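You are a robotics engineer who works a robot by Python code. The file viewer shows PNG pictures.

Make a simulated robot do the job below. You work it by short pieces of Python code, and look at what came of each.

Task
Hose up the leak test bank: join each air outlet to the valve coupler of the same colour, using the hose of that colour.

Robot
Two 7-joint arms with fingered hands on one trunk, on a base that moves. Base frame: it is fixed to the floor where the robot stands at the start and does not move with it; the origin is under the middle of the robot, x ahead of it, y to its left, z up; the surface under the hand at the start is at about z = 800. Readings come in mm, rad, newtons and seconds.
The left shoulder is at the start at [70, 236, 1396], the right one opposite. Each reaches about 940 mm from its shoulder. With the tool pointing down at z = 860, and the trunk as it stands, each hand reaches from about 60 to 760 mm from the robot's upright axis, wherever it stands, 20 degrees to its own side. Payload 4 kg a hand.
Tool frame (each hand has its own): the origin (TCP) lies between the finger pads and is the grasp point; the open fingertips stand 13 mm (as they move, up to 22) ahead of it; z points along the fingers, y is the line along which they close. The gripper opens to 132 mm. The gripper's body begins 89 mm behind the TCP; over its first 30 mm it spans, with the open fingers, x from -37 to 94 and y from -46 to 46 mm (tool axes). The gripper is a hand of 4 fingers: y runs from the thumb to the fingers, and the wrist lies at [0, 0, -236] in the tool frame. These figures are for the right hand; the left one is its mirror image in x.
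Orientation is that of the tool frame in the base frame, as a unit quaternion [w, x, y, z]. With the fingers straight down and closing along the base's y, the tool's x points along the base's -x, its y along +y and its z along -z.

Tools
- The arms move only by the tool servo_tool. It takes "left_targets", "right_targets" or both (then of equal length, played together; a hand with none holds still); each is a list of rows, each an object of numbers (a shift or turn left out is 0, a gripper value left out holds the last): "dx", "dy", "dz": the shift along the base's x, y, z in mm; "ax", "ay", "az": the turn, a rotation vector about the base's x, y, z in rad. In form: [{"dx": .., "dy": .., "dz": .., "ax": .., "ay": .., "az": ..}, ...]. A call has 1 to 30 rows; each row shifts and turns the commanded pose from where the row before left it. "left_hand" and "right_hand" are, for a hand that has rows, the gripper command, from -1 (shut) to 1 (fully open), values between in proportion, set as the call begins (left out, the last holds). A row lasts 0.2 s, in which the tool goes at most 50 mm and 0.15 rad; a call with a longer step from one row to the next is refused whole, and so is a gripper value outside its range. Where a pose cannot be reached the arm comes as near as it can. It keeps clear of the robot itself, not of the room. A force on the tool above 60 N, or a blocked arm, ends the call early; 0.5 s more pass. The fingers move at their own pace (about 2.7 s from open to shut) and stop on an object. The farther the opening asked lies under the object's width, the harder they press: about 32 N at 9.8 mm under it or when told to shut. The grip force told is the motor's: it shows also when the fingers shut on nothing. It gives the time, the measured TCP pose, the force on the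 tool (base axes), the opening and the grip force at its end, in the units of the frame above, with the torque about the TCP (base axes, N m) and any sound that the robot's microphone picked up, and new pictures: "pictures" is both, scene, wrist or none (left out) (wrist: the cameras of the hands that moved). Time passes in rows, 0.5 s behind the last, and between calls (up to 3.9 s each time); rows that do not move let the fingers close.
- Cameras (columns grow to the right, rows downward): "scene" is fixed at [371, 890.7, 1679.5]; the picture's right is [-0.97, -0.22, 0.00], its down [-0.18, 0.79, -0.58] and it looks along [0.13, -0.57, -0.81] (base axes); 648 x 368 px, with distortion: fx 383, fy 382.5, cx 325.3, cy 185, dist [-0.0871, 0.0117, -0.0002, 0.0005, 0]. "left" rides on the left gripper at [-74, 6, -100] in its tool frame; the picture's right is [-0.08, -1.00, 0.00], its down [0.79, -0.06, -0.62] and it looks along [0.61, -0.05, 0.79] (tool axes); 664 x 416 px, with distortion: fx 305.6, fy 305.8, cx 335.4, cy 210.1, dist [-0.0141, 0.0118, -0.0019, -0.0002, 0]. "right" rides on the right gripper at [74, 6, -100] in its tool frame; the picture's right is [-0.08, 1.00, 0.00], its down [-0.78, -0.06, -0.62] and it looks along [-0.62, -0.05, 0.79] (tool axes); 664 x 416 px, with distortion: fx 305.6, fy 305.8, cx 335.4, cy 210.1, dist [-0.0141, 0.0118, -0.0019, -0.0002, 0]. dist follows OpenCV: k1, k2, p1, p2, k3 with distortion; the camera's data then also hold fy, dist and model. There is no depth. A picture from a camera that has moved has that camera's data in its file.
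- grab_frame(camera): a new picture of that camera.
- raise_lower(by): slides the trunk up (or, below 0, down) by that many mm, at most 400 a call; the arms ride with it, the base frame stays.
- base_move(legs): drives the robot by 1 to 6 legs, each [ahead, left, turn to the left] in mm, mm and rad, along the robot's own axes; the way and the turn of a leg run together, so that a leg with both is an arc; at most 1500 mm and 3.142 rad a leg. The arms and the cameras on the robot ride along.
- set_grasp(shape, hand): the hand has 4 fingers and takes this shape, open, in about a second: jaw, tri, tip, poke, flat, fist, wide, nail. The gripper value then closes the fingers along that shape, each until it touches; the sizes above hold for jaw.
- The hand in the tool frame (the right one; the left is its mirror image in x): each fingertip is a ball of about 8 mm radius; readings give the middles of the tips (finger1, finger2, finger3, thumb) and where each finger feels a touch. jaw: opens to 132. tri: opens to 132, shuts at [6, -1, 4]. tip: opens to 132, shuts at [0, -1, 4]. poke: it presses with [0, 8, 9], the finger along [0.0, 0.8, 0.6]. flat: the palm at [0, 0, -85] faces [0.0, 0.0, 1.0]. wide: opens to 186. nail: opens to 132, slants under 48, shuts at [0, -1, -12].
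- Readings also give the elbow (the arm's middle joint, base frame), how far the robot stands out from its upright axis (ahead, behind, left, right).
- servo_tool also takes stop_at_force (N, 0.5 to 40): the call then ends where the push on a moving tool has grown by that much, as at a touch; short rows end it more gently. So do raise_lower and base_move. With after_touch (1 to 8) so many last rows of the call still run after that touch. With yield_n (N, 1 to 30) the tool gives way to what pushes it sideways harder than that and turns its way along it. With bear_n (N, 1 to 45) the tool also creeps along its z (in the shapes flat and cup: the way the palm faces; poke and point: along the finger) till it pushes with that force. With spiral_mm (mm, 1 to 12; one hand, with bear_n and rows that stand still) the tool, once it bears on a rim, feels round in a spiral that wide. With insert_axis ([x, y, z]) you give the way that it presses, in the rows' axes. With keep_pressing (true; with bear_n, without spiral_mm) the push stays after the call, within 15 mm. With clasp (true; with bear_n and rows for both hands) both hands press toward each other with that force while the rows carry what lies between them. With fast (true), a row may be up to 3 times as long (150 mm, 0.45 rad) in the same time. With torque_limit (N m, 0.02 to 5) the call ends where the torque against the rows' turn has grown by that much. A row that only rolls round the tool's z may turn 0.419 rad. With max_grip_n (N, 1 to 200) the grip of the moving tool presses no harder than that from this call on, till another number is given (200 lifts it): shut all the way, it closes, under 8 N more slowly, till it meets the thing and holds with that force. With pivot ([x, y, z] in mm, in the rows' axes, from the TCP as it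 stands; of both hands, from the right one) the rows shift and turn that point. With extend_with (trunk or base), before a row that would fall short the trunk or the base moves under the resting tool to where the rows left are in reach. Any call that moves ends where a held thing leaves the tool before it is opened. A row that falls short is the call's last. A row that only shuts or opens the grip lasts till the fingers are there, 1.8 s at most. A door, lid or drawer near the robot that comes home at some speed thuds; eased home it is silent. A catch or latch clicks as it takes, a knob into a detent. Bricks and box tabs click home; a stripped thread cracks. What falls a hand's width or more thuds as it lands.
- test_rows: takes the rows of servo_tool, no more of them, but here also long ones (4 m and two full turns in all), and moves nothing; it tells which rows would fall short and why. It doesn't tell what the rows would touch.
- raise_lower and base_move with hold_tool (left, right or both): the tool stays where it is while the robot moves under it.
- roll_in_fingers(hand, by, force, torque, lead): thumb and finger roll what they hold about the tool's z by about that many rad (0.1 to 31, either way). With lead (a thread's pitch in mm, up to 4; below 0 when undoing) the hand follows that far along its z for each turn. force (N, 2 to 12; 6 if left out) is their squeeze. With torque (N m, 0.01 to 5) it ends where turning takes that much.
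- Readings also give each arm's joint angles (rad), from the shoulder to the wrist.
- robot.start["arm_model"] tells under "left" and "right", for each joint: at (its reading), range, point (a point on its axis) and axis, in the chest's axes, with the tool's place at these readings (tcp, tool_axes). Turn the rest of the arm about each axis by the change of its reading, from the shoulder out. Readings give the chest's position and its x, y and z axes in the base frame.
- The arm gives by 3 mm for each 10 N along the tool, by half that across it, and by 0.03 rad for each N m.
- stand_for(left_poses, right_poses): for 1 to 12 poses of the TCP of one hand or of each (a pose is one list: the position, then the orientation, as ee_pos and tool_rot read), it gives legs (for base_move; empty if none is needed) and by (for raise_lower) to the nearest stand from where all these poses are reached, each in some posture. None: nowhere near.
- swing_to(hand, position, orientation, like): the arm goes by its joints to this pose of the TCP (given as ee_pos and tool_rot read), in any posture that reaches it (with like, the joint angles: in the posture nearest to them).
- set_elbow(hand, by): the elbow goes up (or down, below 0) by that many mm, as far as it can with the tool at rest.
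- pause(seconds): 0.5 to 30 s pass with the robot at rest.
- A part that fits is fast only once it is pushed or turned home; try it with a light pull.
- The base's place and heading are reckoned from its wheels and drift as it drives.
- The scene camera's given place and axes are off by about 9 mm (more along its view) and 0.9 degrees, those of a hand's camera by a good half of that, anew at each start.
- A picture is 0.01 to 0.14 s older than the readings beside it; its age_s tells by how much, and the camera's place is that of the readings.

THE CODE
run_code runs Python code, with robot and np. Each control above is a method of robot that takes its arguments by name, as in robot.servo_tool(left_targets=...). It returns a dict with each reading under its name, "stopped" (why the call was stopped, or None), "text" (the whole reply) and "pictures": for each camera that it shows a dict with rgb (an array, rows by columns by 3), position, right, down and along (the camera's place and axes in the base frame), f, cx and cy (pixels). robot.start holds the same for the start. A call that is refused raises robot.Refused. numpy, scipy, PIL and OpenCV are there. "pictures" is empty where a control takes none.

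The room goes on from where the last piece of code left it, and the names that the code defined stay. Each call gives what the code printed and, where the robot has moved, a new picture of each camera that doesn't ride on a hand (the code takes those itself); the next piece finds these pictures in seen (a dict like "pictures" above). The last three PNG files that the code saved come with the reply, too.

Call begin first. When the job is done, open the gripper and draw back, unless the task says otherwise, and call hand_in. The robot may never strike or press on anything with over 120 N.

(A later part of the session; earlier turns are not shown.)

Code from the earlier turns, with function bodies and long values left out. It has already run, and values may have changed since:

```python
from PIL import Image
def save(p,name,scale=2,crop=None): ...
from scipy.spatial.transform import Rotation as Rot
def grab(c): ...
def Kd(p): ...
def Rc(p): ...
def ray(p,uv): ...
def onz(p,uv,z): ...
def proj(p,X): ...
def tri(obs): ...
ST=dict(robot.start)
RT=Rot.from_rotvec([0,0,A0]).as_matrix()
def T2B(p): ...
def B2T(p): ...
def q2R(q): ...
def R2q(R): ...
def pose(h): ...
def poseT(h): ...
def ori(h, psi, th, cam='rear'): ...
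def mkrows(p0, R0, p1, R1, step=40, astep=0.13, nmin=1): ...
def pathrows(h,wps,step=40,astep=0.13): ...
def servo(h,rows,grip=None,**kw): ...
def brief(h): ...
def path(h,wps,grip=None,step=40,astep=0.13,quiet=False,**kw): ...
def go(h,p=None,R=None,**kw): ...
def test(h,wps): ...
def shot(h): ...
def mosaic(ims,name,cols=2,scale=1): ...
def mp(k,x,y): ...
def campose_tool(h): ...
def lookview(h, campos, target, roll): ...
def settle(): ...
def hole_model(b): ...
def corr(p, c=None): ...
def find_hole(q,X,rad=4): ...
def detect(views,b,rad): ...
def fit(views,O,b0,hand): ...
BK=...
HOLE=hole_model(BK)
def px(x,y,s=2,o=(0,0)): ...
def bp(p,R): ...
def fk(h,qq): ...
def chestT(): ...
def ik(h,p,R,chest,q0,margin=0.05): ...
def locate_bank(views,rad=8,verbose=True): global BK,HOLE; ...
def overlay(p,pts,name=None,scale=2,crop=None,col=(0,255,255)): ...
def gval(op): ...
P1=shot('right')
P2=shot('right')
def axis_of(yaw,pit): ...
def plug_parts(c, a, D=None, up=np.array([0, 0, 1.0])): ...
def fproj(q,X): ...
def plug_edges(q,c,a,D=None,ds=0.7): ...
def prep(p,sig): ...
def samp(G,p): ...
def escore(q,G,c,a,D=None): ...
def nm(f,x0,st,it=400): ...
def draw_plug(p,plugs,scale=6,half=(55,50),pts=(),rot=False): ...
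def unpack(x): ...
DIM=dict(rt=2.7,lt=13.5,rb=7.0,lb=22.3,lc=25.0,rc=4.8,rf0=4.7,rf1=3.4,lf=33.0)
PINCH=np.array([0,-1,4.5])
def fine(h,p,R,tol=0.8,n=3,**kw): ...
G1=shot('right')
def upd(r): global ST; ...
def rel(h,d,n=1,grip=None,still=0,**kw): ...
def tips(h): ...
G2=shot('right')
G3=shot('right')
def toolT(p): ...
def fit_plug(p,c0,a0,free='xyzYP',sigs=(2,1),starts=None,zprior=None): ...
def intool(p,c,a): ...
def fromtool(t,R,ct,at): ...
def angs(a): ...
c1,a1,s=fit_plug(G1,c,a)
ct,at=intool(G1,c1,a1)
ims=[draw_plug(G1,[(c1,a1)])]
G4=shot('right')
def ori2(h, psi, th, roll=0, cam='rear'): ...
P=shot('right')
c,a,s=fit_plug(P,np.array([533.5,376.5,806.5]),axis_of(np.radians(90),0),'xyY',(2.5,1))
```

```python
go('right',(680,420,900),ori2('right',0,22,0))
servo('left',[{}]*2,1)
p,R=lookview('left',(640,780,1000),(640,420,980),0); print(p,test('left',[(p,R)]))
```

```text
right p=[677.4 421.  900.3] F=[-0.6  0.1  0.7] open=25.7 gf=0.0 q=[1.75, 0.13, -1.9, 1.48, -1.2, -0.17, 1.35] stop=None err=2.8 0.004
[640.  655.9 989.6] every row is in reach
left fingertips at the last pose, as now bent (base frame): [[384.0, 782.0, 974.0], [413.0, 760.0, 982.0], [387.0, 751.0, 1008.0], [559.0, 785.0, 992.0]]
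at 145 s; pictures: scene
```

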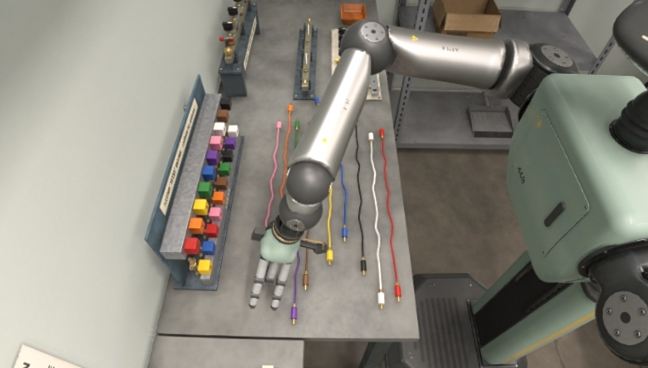

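```python
path('left',[((520,790,1050),ori('left',-90,25)),(p,R)],grip=1); settle()
Ls=shot('left'); t,Rr=poseT('right')
pts=[t+Rr@np.array([x,0,z]) for x in (-80,-40,0,40,80) for z in (0,-50,-100,-150,-200)]
_=overlay(Ls,pts,None,2); Image.fromarray(_[::-1,::-1]).save('a.png')
```

```text
left p=[638.2 655.3 991.7] F=[ 0.4  0.  -0.3] open=131.0 gf=0.0 q=[-1.06, 2.22, 0.7, 1.53, -0.4, 0.96, -0.64] stop=None err=2.9 0.008
at 150 s; pictures: scene, a.png
```

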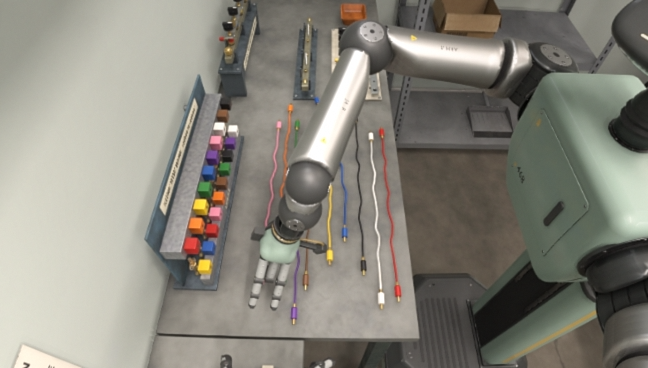

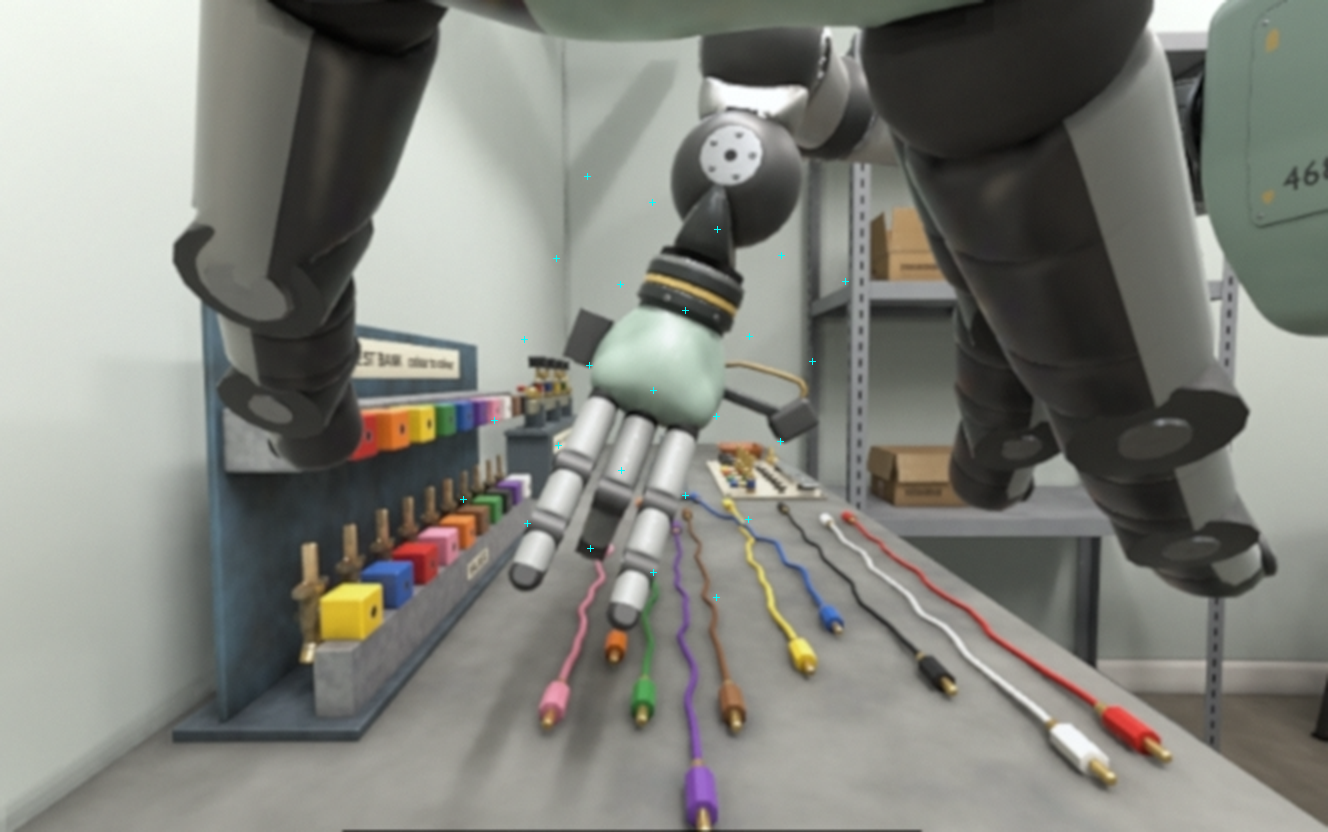

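```python
go('left',(480,800,1050),ori('left',-60,20))
path('right',[((450,420,900),ori('right',90,10))])
upd(robot.set_grasp(shape='tip',hand='right'))
servo('right',[{}]*9,gval(22))
ZP=806.7
def look_plug(h,c,a,th=10,back=28,up=50,cam='rear',free='xyY'):
    psi=angs(a)[0]; f=axis_of(np.radians(psi),0)
    go(h,c-f*back+[0,0,up],ori2(h,psi,th,0,cam),quiet=True); settle(); P=shot(h)
    st=[[dx,dy,0,0,0] for dx,dy in [(0,0),(4,0),(-4,0),(0,5),(0,-5)]]
    c,a,s=fit_plug(P,c,a,free,(2.5,1),st); print('plug',c,angs(a),round(s,2)); return P,c,a
P,c,a=look_plug('right',np.array([413,484,ZP]),axis_of(np.radians(90),0))
def descend(h,c,a,th=27,roll=0,s=14,cam='rear',F=1.5,zmin=814.5):
    R=ori2(h,angs(a)[0],th,roll,cam); tgt=c-s*a; tgt[2]=811.3
    p=tgt-R@(PINCH); 
    fine(h,p+[0,0,14],R); fine(h,p+[0,0,5],R,step=5,stop_at_force=4); p[2]=zmin
    rows,_,_=pathrows(h,[(p,R)],step=1.2); servo(h,rows,stop_at_force=F); print(brief(h)[:70],str(ST['stopped'])[:20],tips(h))
descend('right',c,a)
G1=shot('right')
servo('right',[{}]*6,gval(6),max_grip_n=5); print(brief('right')[:70],tips('right'))
rel('right',(0,0,10),3,still=1); print(brief('right')[:70],tips('right'))
G2=shot('right')
upd(robot.pause(seconds=10)); print(brief('right')[:70],tips('right')); G3=shot('right')
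mosaic([draw_plug(P,[(c,a)],5)]+[overlay(G,[],None,5,(285,150,395,250)) for G in (G1,G2,G3)],'a.png',2,1)
```

```text
left p=[ 479.2  797.8 1050.1] F=[ 0.8 -0.5  0. ] open=131.0 gf=0.1 q=[-0.01, 1.77, 0.29, 2.12, -1.36, 0.45, -0.36] stop=None err=2.3 0.010
right p=[451.2 418.8 899.3] F=[ 0.4 -0.4  0. ] open=25.7 gf=0.0 q=[1.87, 0.32, -1.94, 2.11, -1.02, 0.07, 0.2] stop=None err=1.8 0.006
plug [414.5 486.7 806.7] [87.9  0. ] 3.64
right p=[413.5 466.7 828. ] F=[0.2 0.1 0. ] open=21.2 gf=0.1 q=[1.61, 0.41, -2.03, 2.16, -0.7, -0.27, 0.04] stop=None err=4.2 0.010
right p=[411.5 470.5 816.6] F=[-0.4  0.3 -1. ] open=21.2 gf=0.0 q=[1.5 stopped in row 6 (ri tips [-0.2, 18.5, 5.4] [0.5, -20.7, 3.4] touch None
right p=[411.6 470.6 816.7] F=[0.5 0.7 0.2] open=10.2 gf=4.9 q=[1.57,  tips [0.4, 11.7, 5.2] [0.5, -14.3, 3.5] touch [None, [1.4, 6.5, 6.5], None, [1.1, -7.8, 5.7]]
right p=[412.  468.1 825. ] F=[ 0.4  0.2 -0.4] open=10.2 gf=5.1 q=[1.5 tips [0.4, 11.7, 5.2] [0.5, -14.3, 3.5] touch [None, [1.3, 6.3, 7.6], None, [1.1, -8.4, 6.3]]
right p=[412.1 468.1 824.8] F=[-0.4  0.5  0.3] open=10.2 gf=4.7 q=[1.5 tips [0.4, 11.7, 5.2] [0.5, -14.3, 3.5] touch [None, [1.0, 6.0, 6.6], None, [1.3, -8.1, 6.0]]
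at 180 s; pictures: scene, a.png
```

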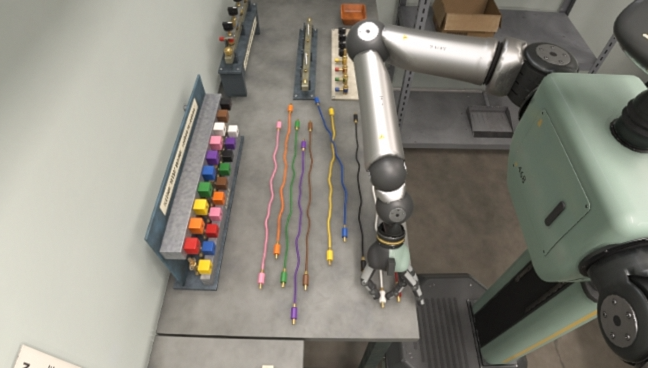

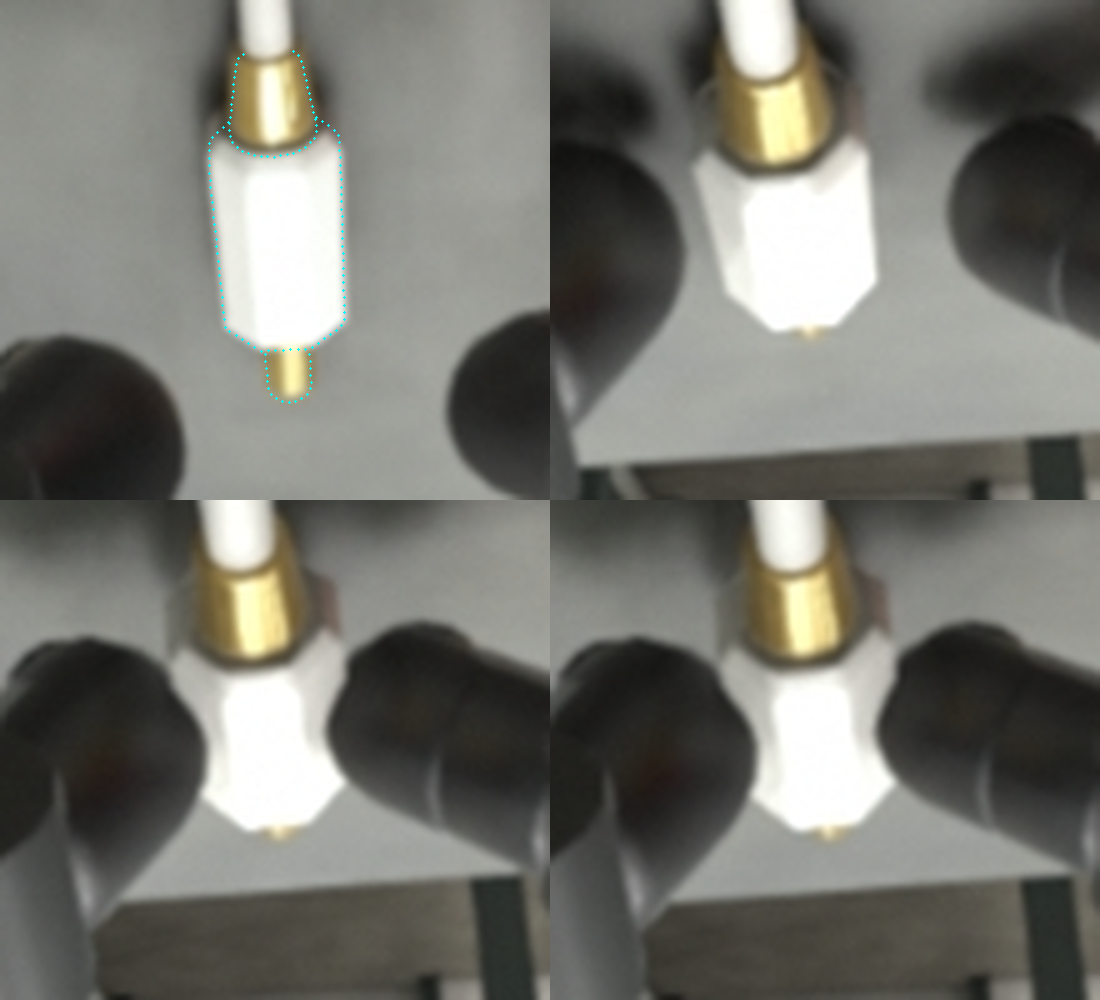

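```python
c1,a1,s=fit_plug(G1,c,a,'xyY'); print(c1,angs(a1),s); ct,at=intool(G1,c1,a1); print('in tool',ct-14*at,at.round(3).tolist())
r=path('right',[((430,430,930),None),((560,200,960),ori('right',45,27)),((690,0,930),ori('right',0,27))],step=30,astep=0.1)
print(tips('right'))
G4=shot('right'); save(G4,'a.png',1.5); save(grab('scene'),'b.png',3,(130,70,450,350))
```

```text
[415.4 487.2 806.7] [88.3  0. ] 3.091891408446233
in tool [ 2.  -3.3 10.1] [-0.888, 0.012, 0.459]
right p=[690.8   0.5 930.6] F=[-0.6  1.1 -0.7] open=10.2 gf=4.5 q=[1.89, 1.11, -2.04, 1.67, -0.98, -0.12, 0.55] stop=None err=1.1 0.006
tips [0.4, 11.7, 5.2] [0.5, -14.3, 3.5] touch [None, [1.0, 5.5, 6.8], None, [1.0, -8.1, 7.2]]
at 186 s; pictures: scene, a.png, b.png
```

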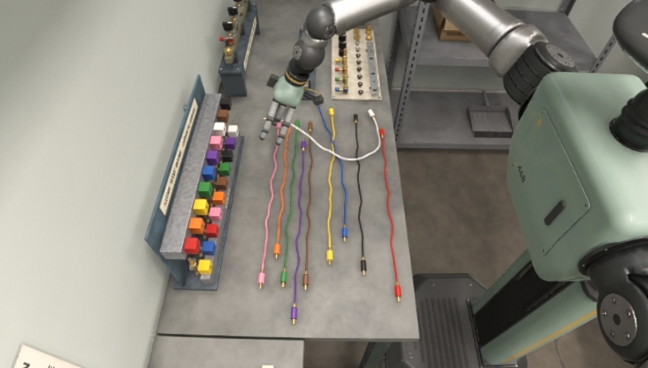

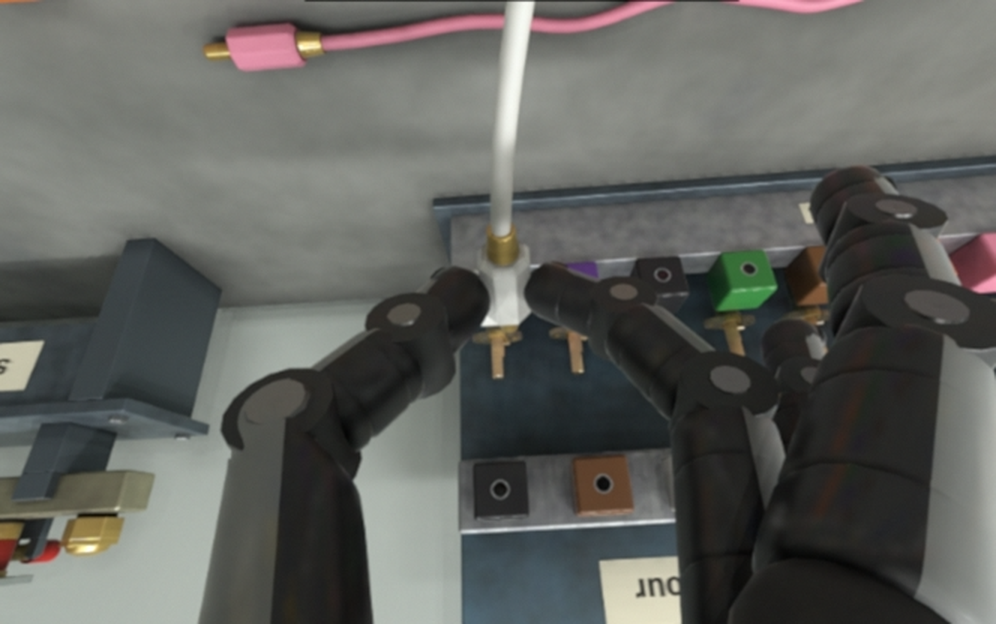

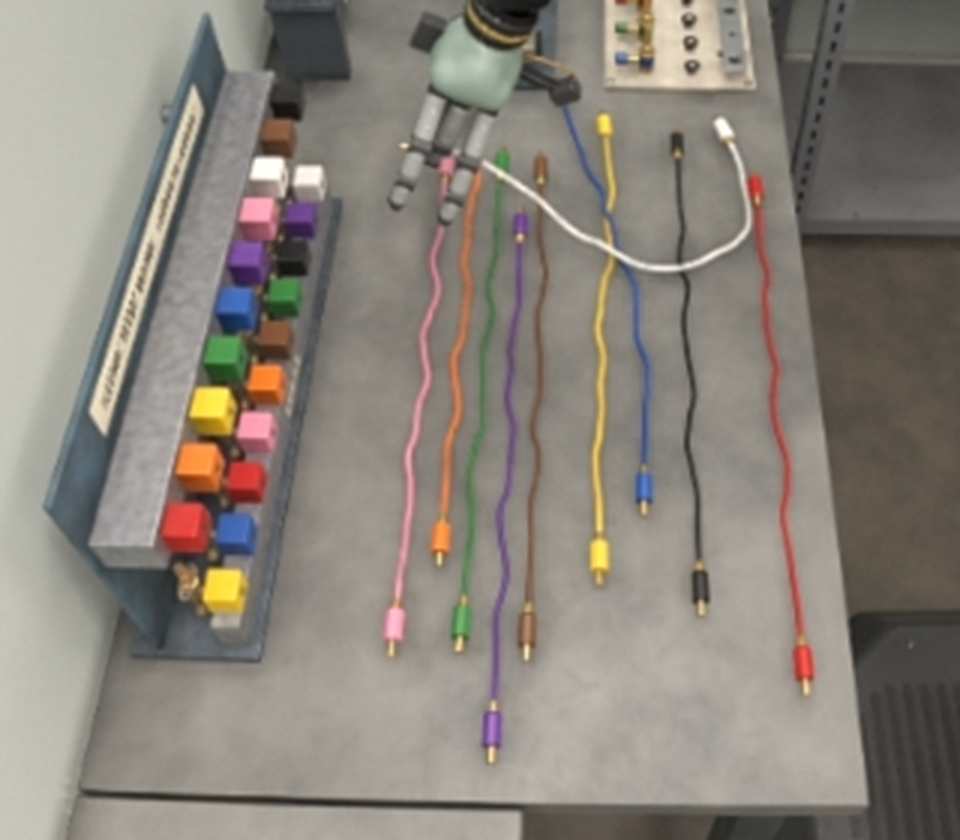

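```python
_plug_edges=plug_edges
MASK=[]
def plug_edges(q,c,a,D=None,ds=0.7):
    out=_plug_edges(q,c,a,D)
    if not MASK: return out
    res=[]
    for p,nr,w in out:
        for A,Bb,rad in MASK:
            e=Bb-A; t=np.clip((p-A)@e/(e@e),0,1); d=np.linalg.norm(p-A-t[:,None]*e,axis=1)
            w=w*np.clip((d-rad)/2,0,1)
        res.append((p,nr,w))
    return res
def set_mask(p):
    global MASK
    q=corr(p); t,R=toolT(p); h=p['hand']; ft=np.array(ST[h+'_fingertips']); MASK=[]
    for tip,d in ((ft[1],(0,14,-17)),(ft[3],(0,-10,-19))):
        tip=np.array([0,tip[1],tip[2]]); uv=fproj(q,np.array([t+R@tip,t+R@(tip+d)])); MASK.append((uv[0],uv[1],8.0*q['f']/np.linalg.norm(t+R@tip-q['position'])+1.5))
def fit_held(p,ct,at,s=14):
    global MASK
    set_mask(p); q=corr(p); t,R=toolT(p); c0,a0=fromtool(t,R,ct,at); m0=c0-s*a0
    d=m0-q['position'];d/=np.linalg.norm(d); e1=R[:,1]-d*(d@R[:,1]);e1/=np.linalg.norm(e1);e2=np.cross(d,e1)
    y0,p0=np.radians(angs(a0))
    def un(x):
        a=axis_of(y0+np.radians(x[3]),p0+np.radians(x[4])); return m0+x[0]*d+x[1]*e1+x[2]*e2+s*a,a
    Gs=[prep(p,1.8),prep(p,0.9)]; res=[]
    for s0 in ([0,0,0,0,0],[0,1.5,0,0,0],[0,-1.5,0,0,0],[0,0,0,0,6],[0,0,0,0,-6],[0,0,0,6,0],[0,0,0,-6,0]):
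        x=np.array(s0,float)
        for G in Gs:
            r=nm(lambda x:-escore(q,G,*un(x))+0.03*(x[0]/1.5)**2,x,[1,.8,.8,2.5,2.5],250); x=r.x
        res.append((r.fun,x))
    res.sort(key=lambda r:r[0]); c,a=un(res[0][1])
    return c,a,-res[0][0],res[0][1]
def hole_meas(p,key,rad=8):
    q=corr(p); X=HOLE[key]; f=find_hole(q,X,rad)
    if f is None: return None
    o,v=ray(q,f[0]); return o+v*(X[0]-o[0])/v[0]
NB=axis_of(BK[4],0)
def align_pose(h,ct,at,H,gap,roll=0,th=27):
    # tool pose that puts the nipple's end gap mm before the hole, plug along the hole's axis
    R=ori2(h,np.degrees(BK[4]),th,roll); a=R@at; w=np.cross(a,NB); w=w/(np.linalg.norm(w)+1e-9)*np.arccos(np.clip(a@NB,-1,1))
    R=Rot.from_rotvec(w).as_matrix()@R
    return H-NB*(gap+DIM['lt'])-R@ct,R
c,a,s,x=fit_held(G4,ct,at); print(c,angs(a),s,x); im0=draw_plug(G4,[(c,a)],6); ct,at=intool(G4,c,a)
key=('L',0); p,R=align_pose('right',ct,at,HOLE[key],18); print(p,np.degrees(np.arccos(-R[2,2])))
go('right',p+[-20,0,10],R); fine('right',p,R,step=10,stop_at_force=4); settle()
G5=shot('right'); c,a,s,x=fit_held(G5,ct,at); Hm=hole_meas(G5,key); print(c,angs(a),s,x,'hole',Hm,HOLE[key])
mosaic([im0,draw_plug(G5,[(c,a)],6,pts=[HOLE[key]])],'a.png')
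```

```text
[707.9  -0.5 924.2] [-0.5  7.7] 2.624725455436954 [-0.6  2.4  1.7 -1.   8.2]
[759.9 -11.4 870.1] 19.070565016013905
right p=[742.3 -10.8 881.5] F=[-0.7  0.5 -0.2] open=5.7 gf=5.2 q=[1.75, 0.86, -2.05, 1.25, -0.97, 0.09, 0.44] stop=stopped in row 2 (right hand): the held thing left the tool; the commanded pose is now the measured one err=2.9 0.010

[776.8 -10.  860.9] [ -9.5 -10.7] 1.6318483552792726 [  0.    5.2   2.2  -8.8 -10.9] hole [807.5 -13.8 861.4] [807.5 -12.8 861.5]
at 190 s; pictures: scene, a.png
```

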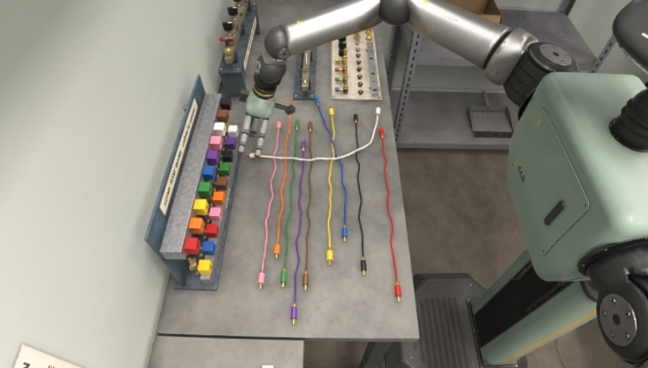

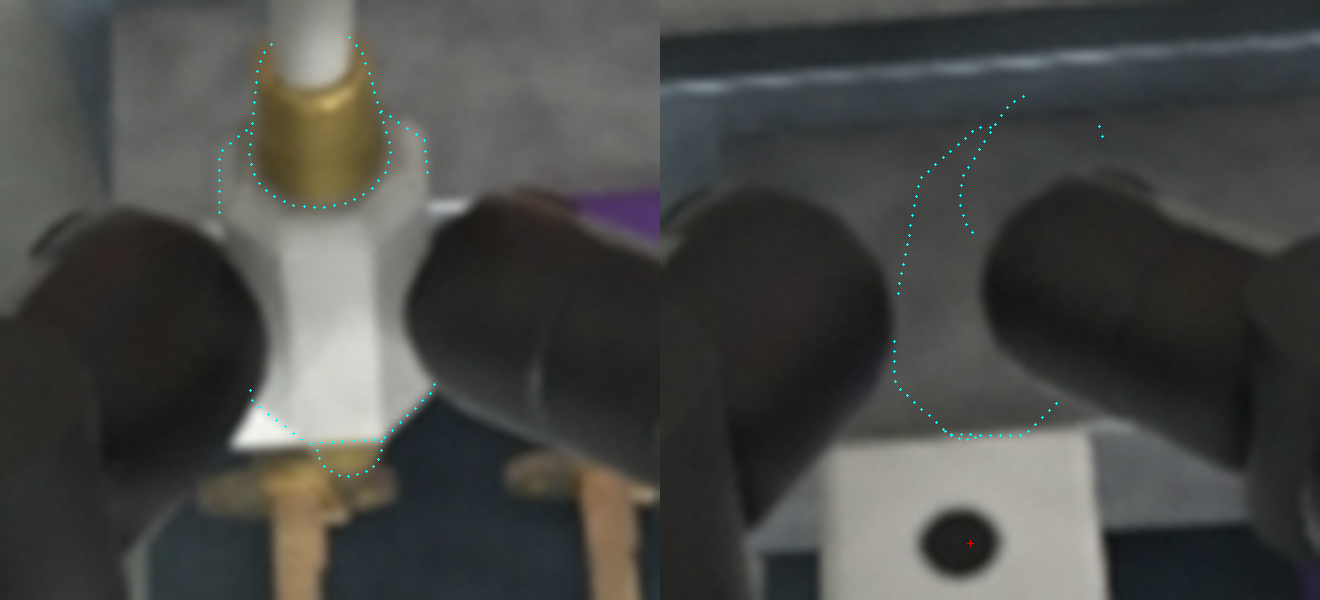

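```python
MASK=[]
class Stop(Exception): pass
_path=path
def path(h,wps,ok=False,**kw):
    r=_path(h,wps,**kw)
    if r['stopped'] and not ok: raise Stop(r['stopped'])
    return r
go('right',(700,0,900),ori('right',0,15),grip=gval(24),max_grip_n=200)
go('right',(690,40,890),ori('right',0,0)); settle()
P=shot('right'); save(P,'a.png',2); save(grab('scene'),'b.png',3,(130,70,450,350))
```

```text
right p=[697.1  -1.8 898.5] F=[-0.2 -0.1  1. ] open=23.3 gf=0.0 q=[1.81, 0.93, -2.02, 1.42, -1.1, 0.05, 0.5] stop=None err=3.7 0.006
right p=[690.5  44.  891.5] F=[ 0.5 -0.1 -0.1] open=23.4 gf=0.1 q=[1.79, 0.65, -2.09, 1.12, -1.29, 0.33, 0.47] stop=None err=4.3 0.004
at 192 s; pictures: scene, a.png, b.png
```

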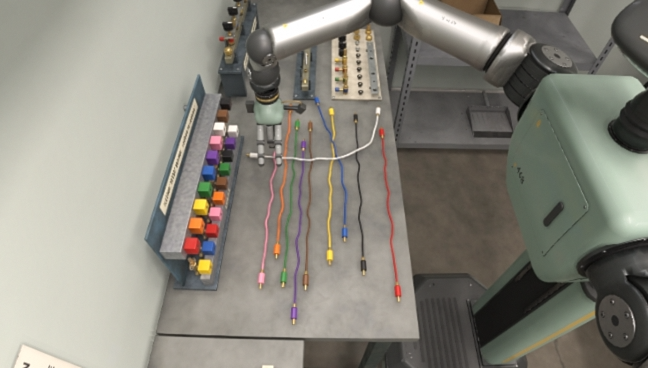

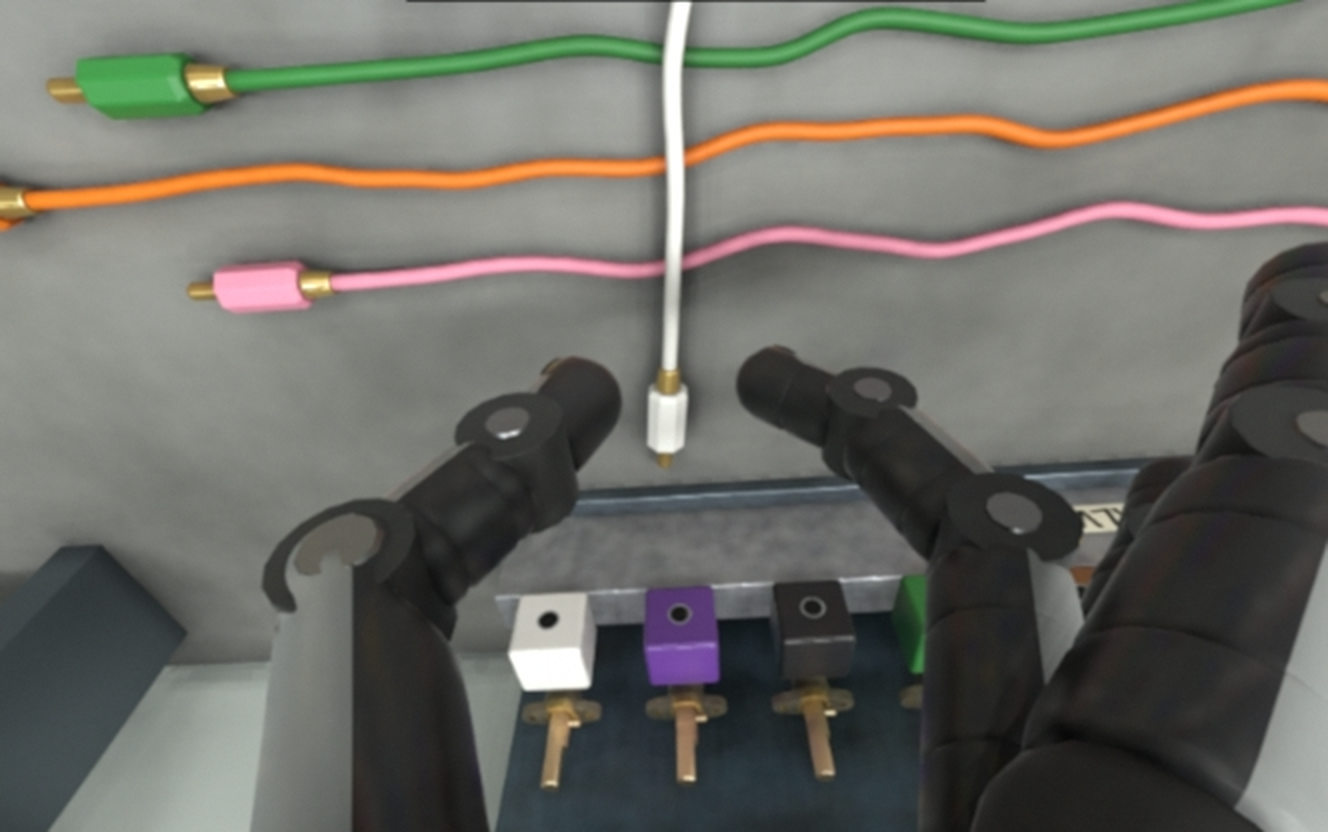

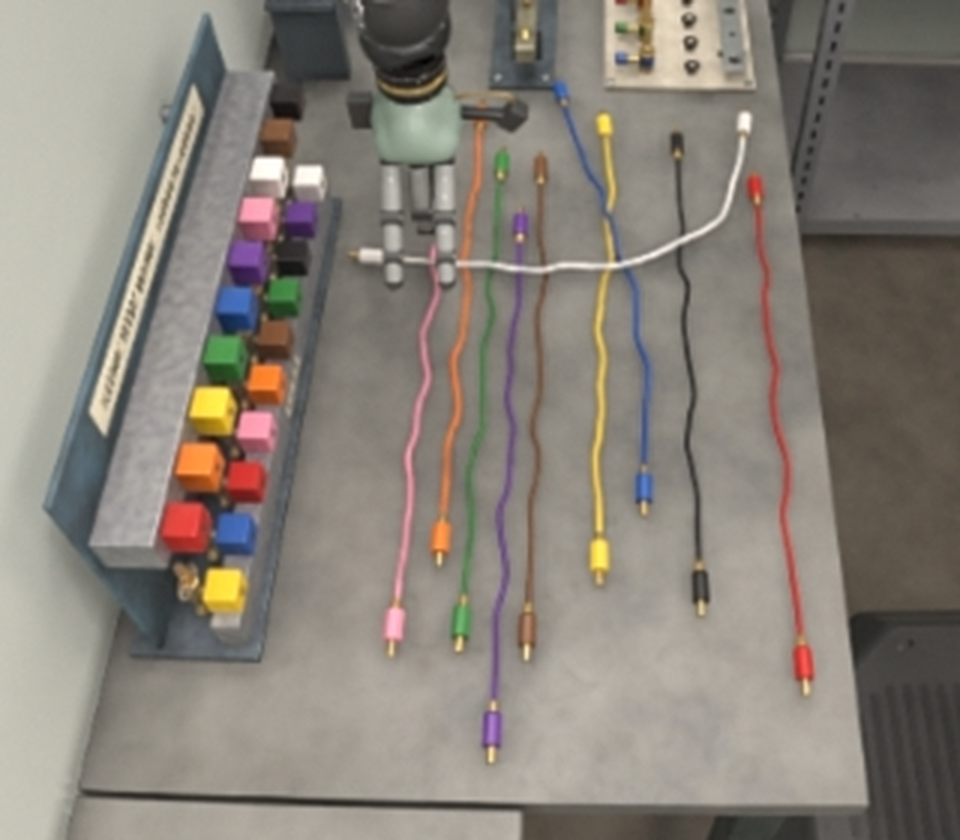

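```python
def init_plug(P,uv_tip,uv_rear,z=ZP):
    q=corr(P); A=onz(q,uv_tip,z);B_=onz(q,uv_rear,z); a=(A-B_)/np.linalg.norm(A-B_); return (A+B_)/2+a*(DIM['lf']-DIM['lt'])/2,a
c,a=init_plug(P,px(664,466),px(670,372)); c,a,s=fit_plug(P,c,a,'xyY'); print(c,angs(a),s)
upd(robot.set_grasp(shape='nail',hand='right')); servo('right',[{}]*9,gval(24))
P,c,a=look_plug('right',c,a,th=8,back=35,up=35)
NAIL=np.array([0,-1,-11.5])
def descend_nail(h,c,a,th=0,roll=0,s=13,cam='rear'):
    R=ori2(h,angs(a)[0],th,roll,cam); tgt=c-s*a; tgt[2]=809
    p=tgt-R@NAIL
    fine(h,p+[0,0,18],R); fine(h,p+[0,0,7],R,step=5,stop_at_force=4)
    rows,_,_=pathrows(h,[(p-[0,0,2],R)],step=1.2); servo(h,rows,stop_at_force=2.5); t,R=poseT(h); print('pinch at',t+R@NAIL,str(ST['stopped'])[:20],tips(h))
descend_nail('right',c,a,th=8,roll=2)
G1=shot('right')
mosaic([draw_plug(P,[(c,a)],5),draw_plug(G1,[(c,a)],5)],'a.png',2,1)
```

```text
[771.6  33.9 806.7] [-6.9  0. ] 3.7985869565753956
plug [770.1  34.2 806.7] [-6.6  0. ] 3.53
pinch at [756.9  36.2 808.8] stopped in row 8 (ri tips [0.4, 19.0, -11.8] [0.2, -22.6, -11.6] touch [None, None, None, [6.2, -15.5, -3.0]]
at 204 s; pictures: scene, a.png
```

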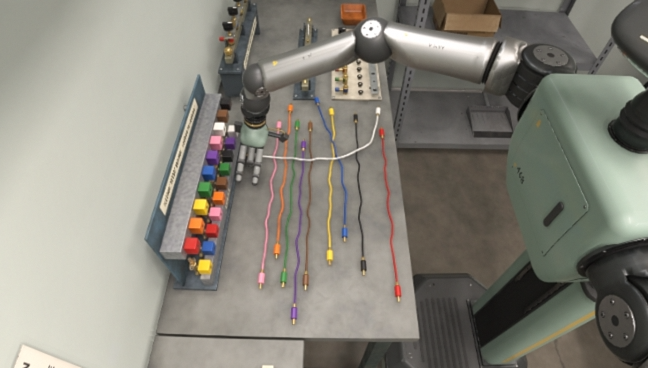

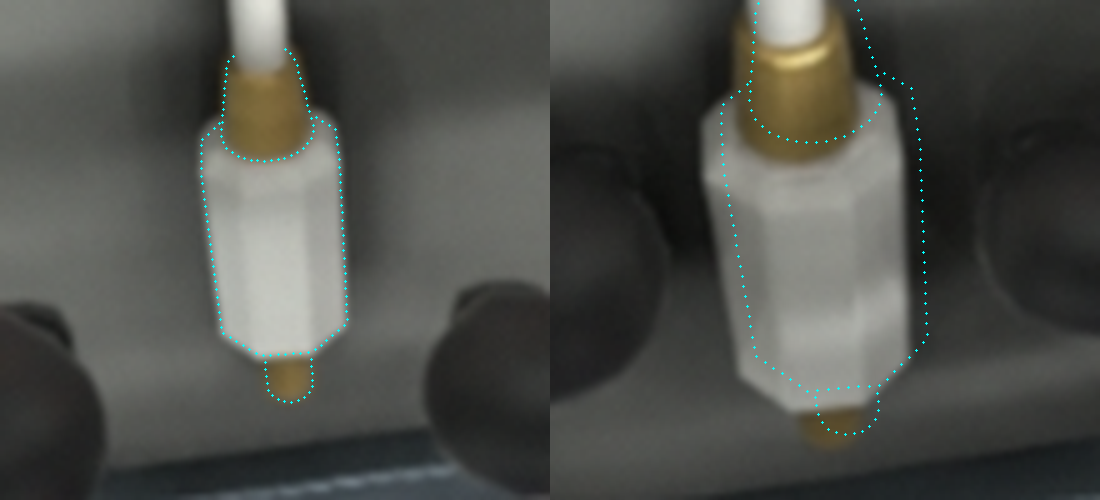

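```python
servo('right',[{}]*7,gval(5),max_grip_n=5); print(brief('right')[:70],tips('right'))
G2=shot('right')
rel('right',(-3,0,16),3,still=1); print(brief('right')[:70],tips('right'))
servo('right',[{}]*3,gval(5),max_grip_n=18); print(brief('right')[:70],tips('right'))
G3=shot('right')
c1,a1,s=fit_plug(G1,c,a,'xyY'); ct,at=intool(G1,c1,a1); print(ct-13*at,at.round(2).tolist())
c2,a2,s,x=fit_held(G3,ct,at); print(c2,angs(a2),s,x); MASK=[]
mosaic([draw_plug(G2,[(c1,a1)],5),draw_plug(G3,[(c2,a2)],5)],'a.png',2,1)
```

```text
right p=[759.1  36.8 799.1] F=[0.2 1.8 2.2] open=10.8 gf=4.9 q=[1.55,  tips [-0.1, 12.3, -11.8] [-0.4, -15.8, -13.0] touch [[23.8, 95.8, -0.2], [0.3, 6.6, -11.5], [-21.8, 87.8, 6.1], [-0.5, -7.8, -13.3]]
right p=[755.7  37.2 813.9] F=[-0.3 -0.3 -0.8] open=10.8 gf=4.9 q=[1.5 tips [-0.1, 12.3, -11.8] [-0.4, -15.8, -13.0] touch [None, [0.3, 6.4, -11.7], None, [0.3, -7.7, -13.4]]
right p=[755.6  37.2 813.7] F=[ 1.  -0.1  0. ] open=8.6 gf=13.8 q=[1.5 tips [-0.8, 11.9, -11.2] [0.8, -15.2, -12.3] touch [None, [0.0, 6.3, -12.0], None, [0.5, -8.6, -13.2]]
[-1.9 -3.  -9.1] [-0.99, -0.01, 0.14]
[766.1  34.1 822.5] [-7.2  1.1] 3.2724047450322624 [-1.7  1.5 -2.5  0.   1. ]
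at 209 s; pictures: scene, a.png
```

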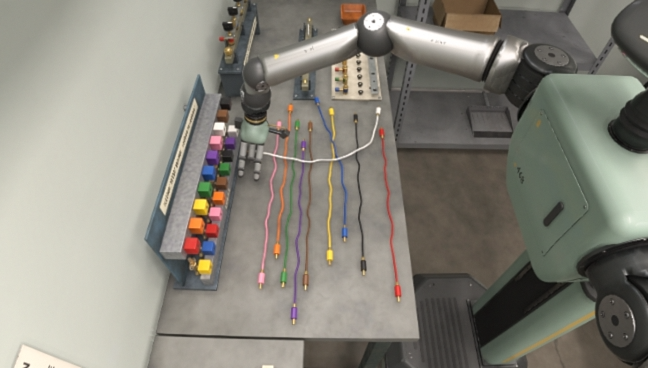

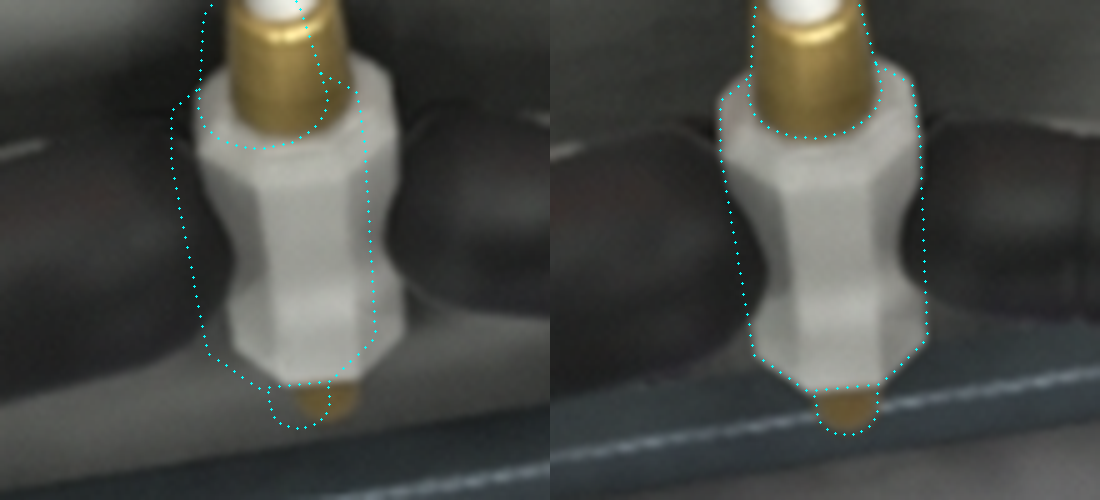

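```python
for Pp,uvs in ((P1,[(300,556),(510,547),(700,535),(880,524),(975,40)]),(P2,[(230,460),(620,434),(880,424),(1090,30)])):
    print([onz(corr(Pp),px(*uv),800)[:2] for uv in uvs])
ct,at=intool(G3,c2,a2)
def place_pose(h,ct,at,cw,psi,th=0,roll=0):
    R=ori2(h,psi,th,roll); a=R@at; R=Rot.from_rotvec([0,0,np.radians(psi-angs(a)[0])]).as_matrix()@R
    return np.array(cw,float)-R@ct,R
r=path('right',[((720,45,880),None),((600,170,940),ori2('right',45,8,2)),((480,350,900),ori2('right',85,8,2)),((430,480,850),ori2('right',90,8,2))],step=30,astep=0.1)
print(tips('right')); settle(); P=shot('right'); save(P,'a.png',1.5)
```

```text
[array([580.1, 561.7]), array([489.1, 563.5]), array([408.9, 562.9]), array([335.2, 562.9]), array([334.7, 393.5])]
[array([588.1, 560.9]), array([437.4, 560.2]), array([340.7, 565.8]), array([335.9, 426.4])]
right p=[427.1 479.1 849.3] F=[ 0.7 -0.6 -0.9] open=8.7 gf=12.3 q=[1.7, 0.12, -1.89, 1.95, -1.11, 0.01, 0.24] stop=None err=3.1 0.003
tips [-0.8, 11.9, -11.2] [0.8, -15.2, -12.3] touch [None, [-0.1, 6.0, -12.4], None, [0.6, -8.0, -13.2]]
at 216 s; pictures: scene, a.png
```

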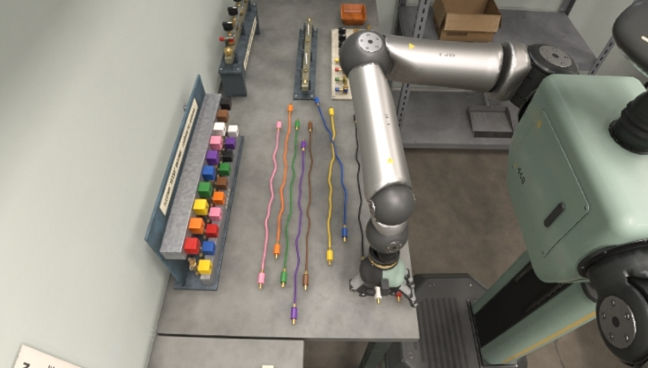

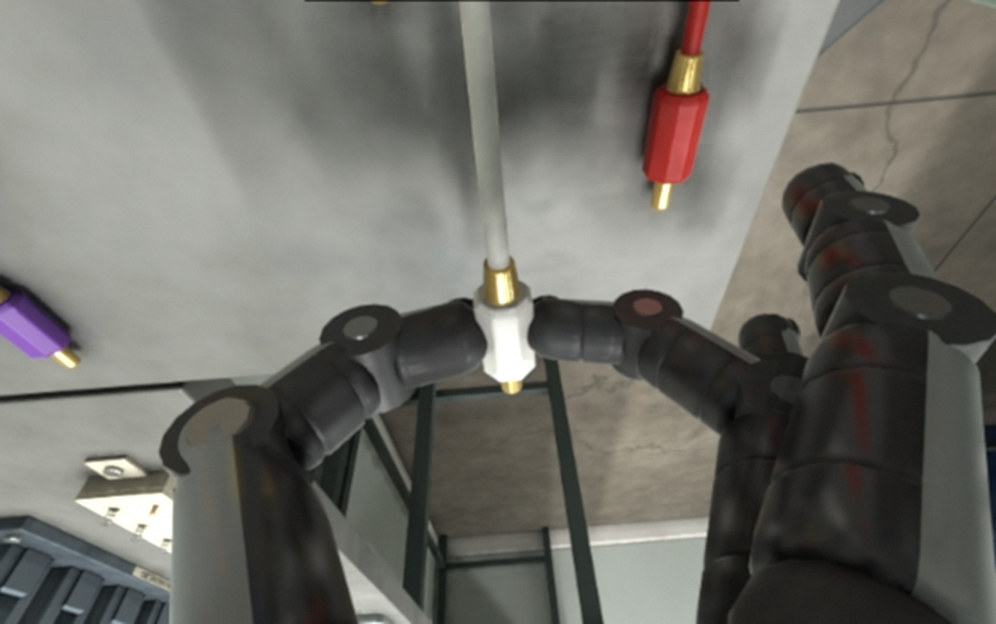

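```python
EDGE=562.5
def lay_at_edge(h,ct,at,u,over=19,psi=90,th=8,roll=3):
    p,R=place_pose(h,ct,at,(u,EDGE+over,807.3),psi,th,roll)
    go(h,p+[0,0,12],R,quiet=True); fine(h,p+[0,0,4],R)
    rows,_,_=pathrows(h,[(p,R)],step=1.2); servo(h,rows,stop_at_force=2); t,R=poseT(h); c,a=fromtool(t,R,ct,at); print('laid at',c,angs(a),str(ST['stopped'])[:20])
    servo(h,[{}]*5,gval(26)); rel(h,(0,0,40),2); return c,a
c,a=lay_at_edge('right',ct,at,430)
upd(robot.set_grasp(shape='tip',hand='right')); servo('right',[{}]*9,gval(24))
P,c,a=look_plug('right',c,axis_of(np.radians(90),0),th=10,back=28,up=45,free='xyYP')
go('right',c+[0,-16,22],ori2('right',90,33,8),quiet=True); settle(); P2_=shot('right')
mosaic([draw_plug(P,[(c,a)],5),draw_plug(P2_,[(c,a)],5)],'a.png',2,1)
```

```text
laid at [430.4 582.  813.7] [90.1  0.9] stopped in row 2 (ri
plug [429.  578.7 812.5] [89.1 -5.5] 3.59
at 233 s; pictures: scene, a.png
```

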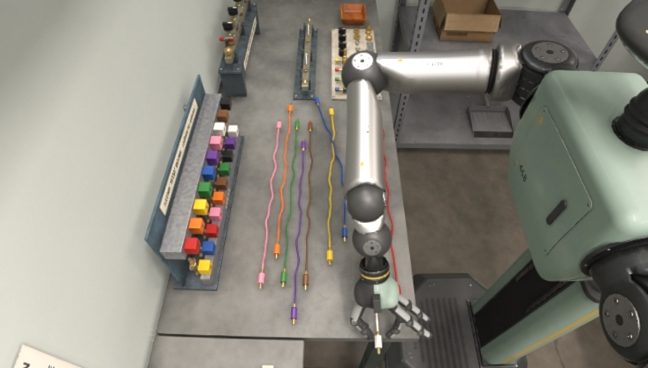

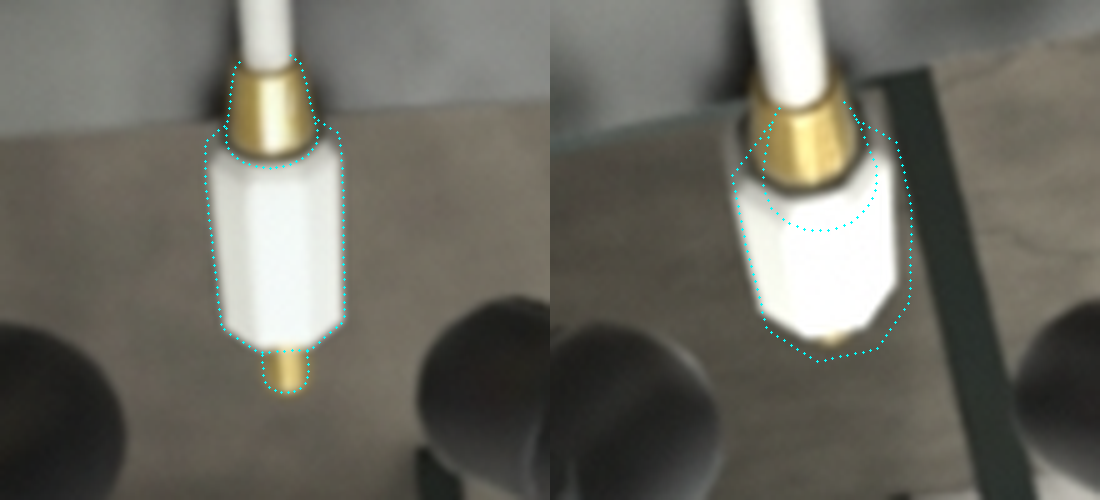

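```python
def fit_multi(views,c0,a0,free='xyzYP',sigs=(2.5,1),starts=None):
    Q=[corr(p) for p in views]; yaw0,pit0=np.radians(angs(a0)); m=np.array([k in free for k in 'xyzYP'])
    def un(y):
        x=np.zeros(5);x[m]=y; a=axis_of(yaw0+np.radians(x[3]),pit0+np.radians(x[4])); return c0-12*a0+x[:3]+12*a,a
    GG=[[prep(p,s) for p in views] for s in sigs]; best=None
    for s0 in (starts if starts is not None else [np.zeros(5)]):
        y=np.array(s0,float)[m]
        for Gs in GG:
            r=nm(lambda y:-np.mean([escore(q,G,*un(y)) for q,G in zip(Q,Gs)]),y,np.array([1.2,1.2,1.2,3,3])[m],300); y=r.x
        if best is None or r.fun<best[0]: best=(r.fun,y)
    return (*un(best[1]),-best[0])
c,a,s=fit_multi([P,P2_],np.array([429,582,806.]),axis_of(np.radians(89),np.radians(-5))); print(c,angs(a),s)
ims=[draw_plug(P,[(c,a)],5),draw_plug(P2_,[(c,a)],5)]
def grasp_pose(h,c,a,th=33,roll=8,s=13,deep=1.0):
    psi,pit=angs(a); R=ori2(h,psi,th,roll); l=axis_of(np.radians(psi+90),0); R=Rot.from_rotvec(-l*np.radians(pit)).as_matrix()@R
    return c-s*a-R@(PINCH-[0,0,deep]),R
p,R=grasp_pose('right',c,a); print(p)
fine('right',p+[0,0,12],R); fine('right',p,R,step=3,stop_at_force=4); settle(); print(brief('right'),tips('right'))
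G1=shot('right'); c1,a1,s=fit_plug(G1,c,a,'xzY'); ct,at=intool(G1,c1,a1); print(c1,angs(a1),s,'in tool',ct-13*at)
mosaic(ims+[draw_plug(G1,[(c1,a1)],5)],'a.png',3,0.9)
```

```text
[429.3 583.  808.1] [89.1 -3.3] 3.872771067021983
[428.5 568.3 812. ]
right p=[428.5 568.6 811. ] F=[0.5 1.1 1.4] open=24.8 gf=0.0 q=[1.41, 0.2, -1.86, 1.81, -0.77, -0.09, 0.0] stop=None tips [-0.1, 20.1, 4.9] [0.7, -21.6, 3.8] touch [None, None, None, [7.6, -21.5, 4.3]]
[428.6 583.  808.4] [88.8 -3.3] 3.7614565500035972 in tool [-0.4 -0.   2.4]
at 238 s; pictures: scene, a.png
```

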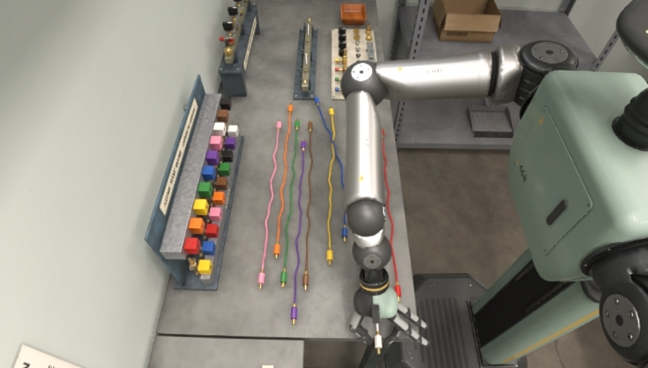

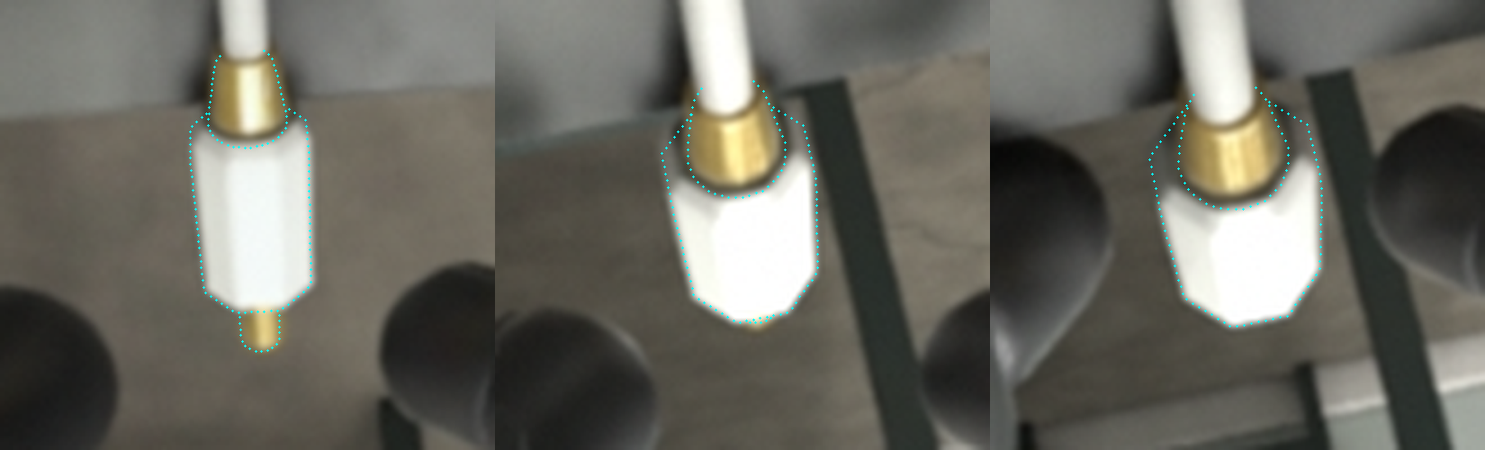

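```python
servo('right',[{}]*6,gval(6),max_grip_n=10); servo('right',[{}]*3,gval(5),max_grip_n=28); print(brief('right')[:70],tips('right'),ST['right_fingertips'][0])
go('right',poseT('right')[0]+[0,0,25],step=8)
G2=shot('right'); c2,a2,s,x=fit_held(G2,ct,at); print(c2,angs(a2),s,x); ims=[draw_plug(G2,[(c2,a2)],5)]; ct,at=intool(G2,c2,a2); print(ct-13*at,at.round(3).tolist())
r=path('right',[((450,520,920),None),((580,250,950),ori2('right',45,33,0)),((680,20,920),ori2('right',0,33,0))],step=30,astep=0.1)
print(tips('right')); settle()
G3=shot('right'); c2,a2,s,x=fit_held(G3,ct,at); print(c2,angs(a2),s,x); ims.append(draw_plug(G3,[(c2,a2)],5)); ct,at=intool(G3,c2,a2); print(ct-13*at,at.round(3).tolist())
mosaic(ims,'a.png',2,1)
```

```text
right p=[428.7 568.3 810.9] F=[-0.1  0.4 -0.5] open=11.9 gf=10.4 q=[1. tips [-0.1, 11.8, 3.5] [-0.1, -14.3, 3.2] touch [None, [0.1, 6.8, 3.8], None, [1.7, -8.4, 3.6]] [23.7, 81.3, 2.1]
right p=[429.2 566.4 835.6] F=[-0.4 -0.  -1. ] open=11.9 gf=9.5 q=[1.45, 0.22, -1.82, 1.85, -0.81, -0.08, 0.05] stop=None err=2.0 0.000
[429.9 581.1 833.5] [88.1 -2.2] 3.663993914383643 [ 0.1 -0.5  0.4 -0.5  1.2]
[-0.7 -0.5  2.2] [-0.85, -0.011, 0.526]
right p=[680.6  21.8 921.3] F=[-0.1  0.1 -0.4] open=12.4 gf=10.2 q=[1.6, 1.22, -1.71, 1.82, -0.95, -0.34, 0.51] stop=None err=2.3 0.008
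tips [0.0, 12.5, 5.4] [-0.1, -14.3, 3.2] touch [None, [0.4, 6.6, 4.0], None, [0.0, -6.6, 4.7]]
[695.3  19.8 920.3] [-1.3  4.7] 3.322611918914963 [ 0.3 -1.4 -0.8 -0.8  3. ]
[-0.3 -1.9  2.9] [-0.877, -0.024, 0.481]
at 249 s; pictures: scene, a.png
```

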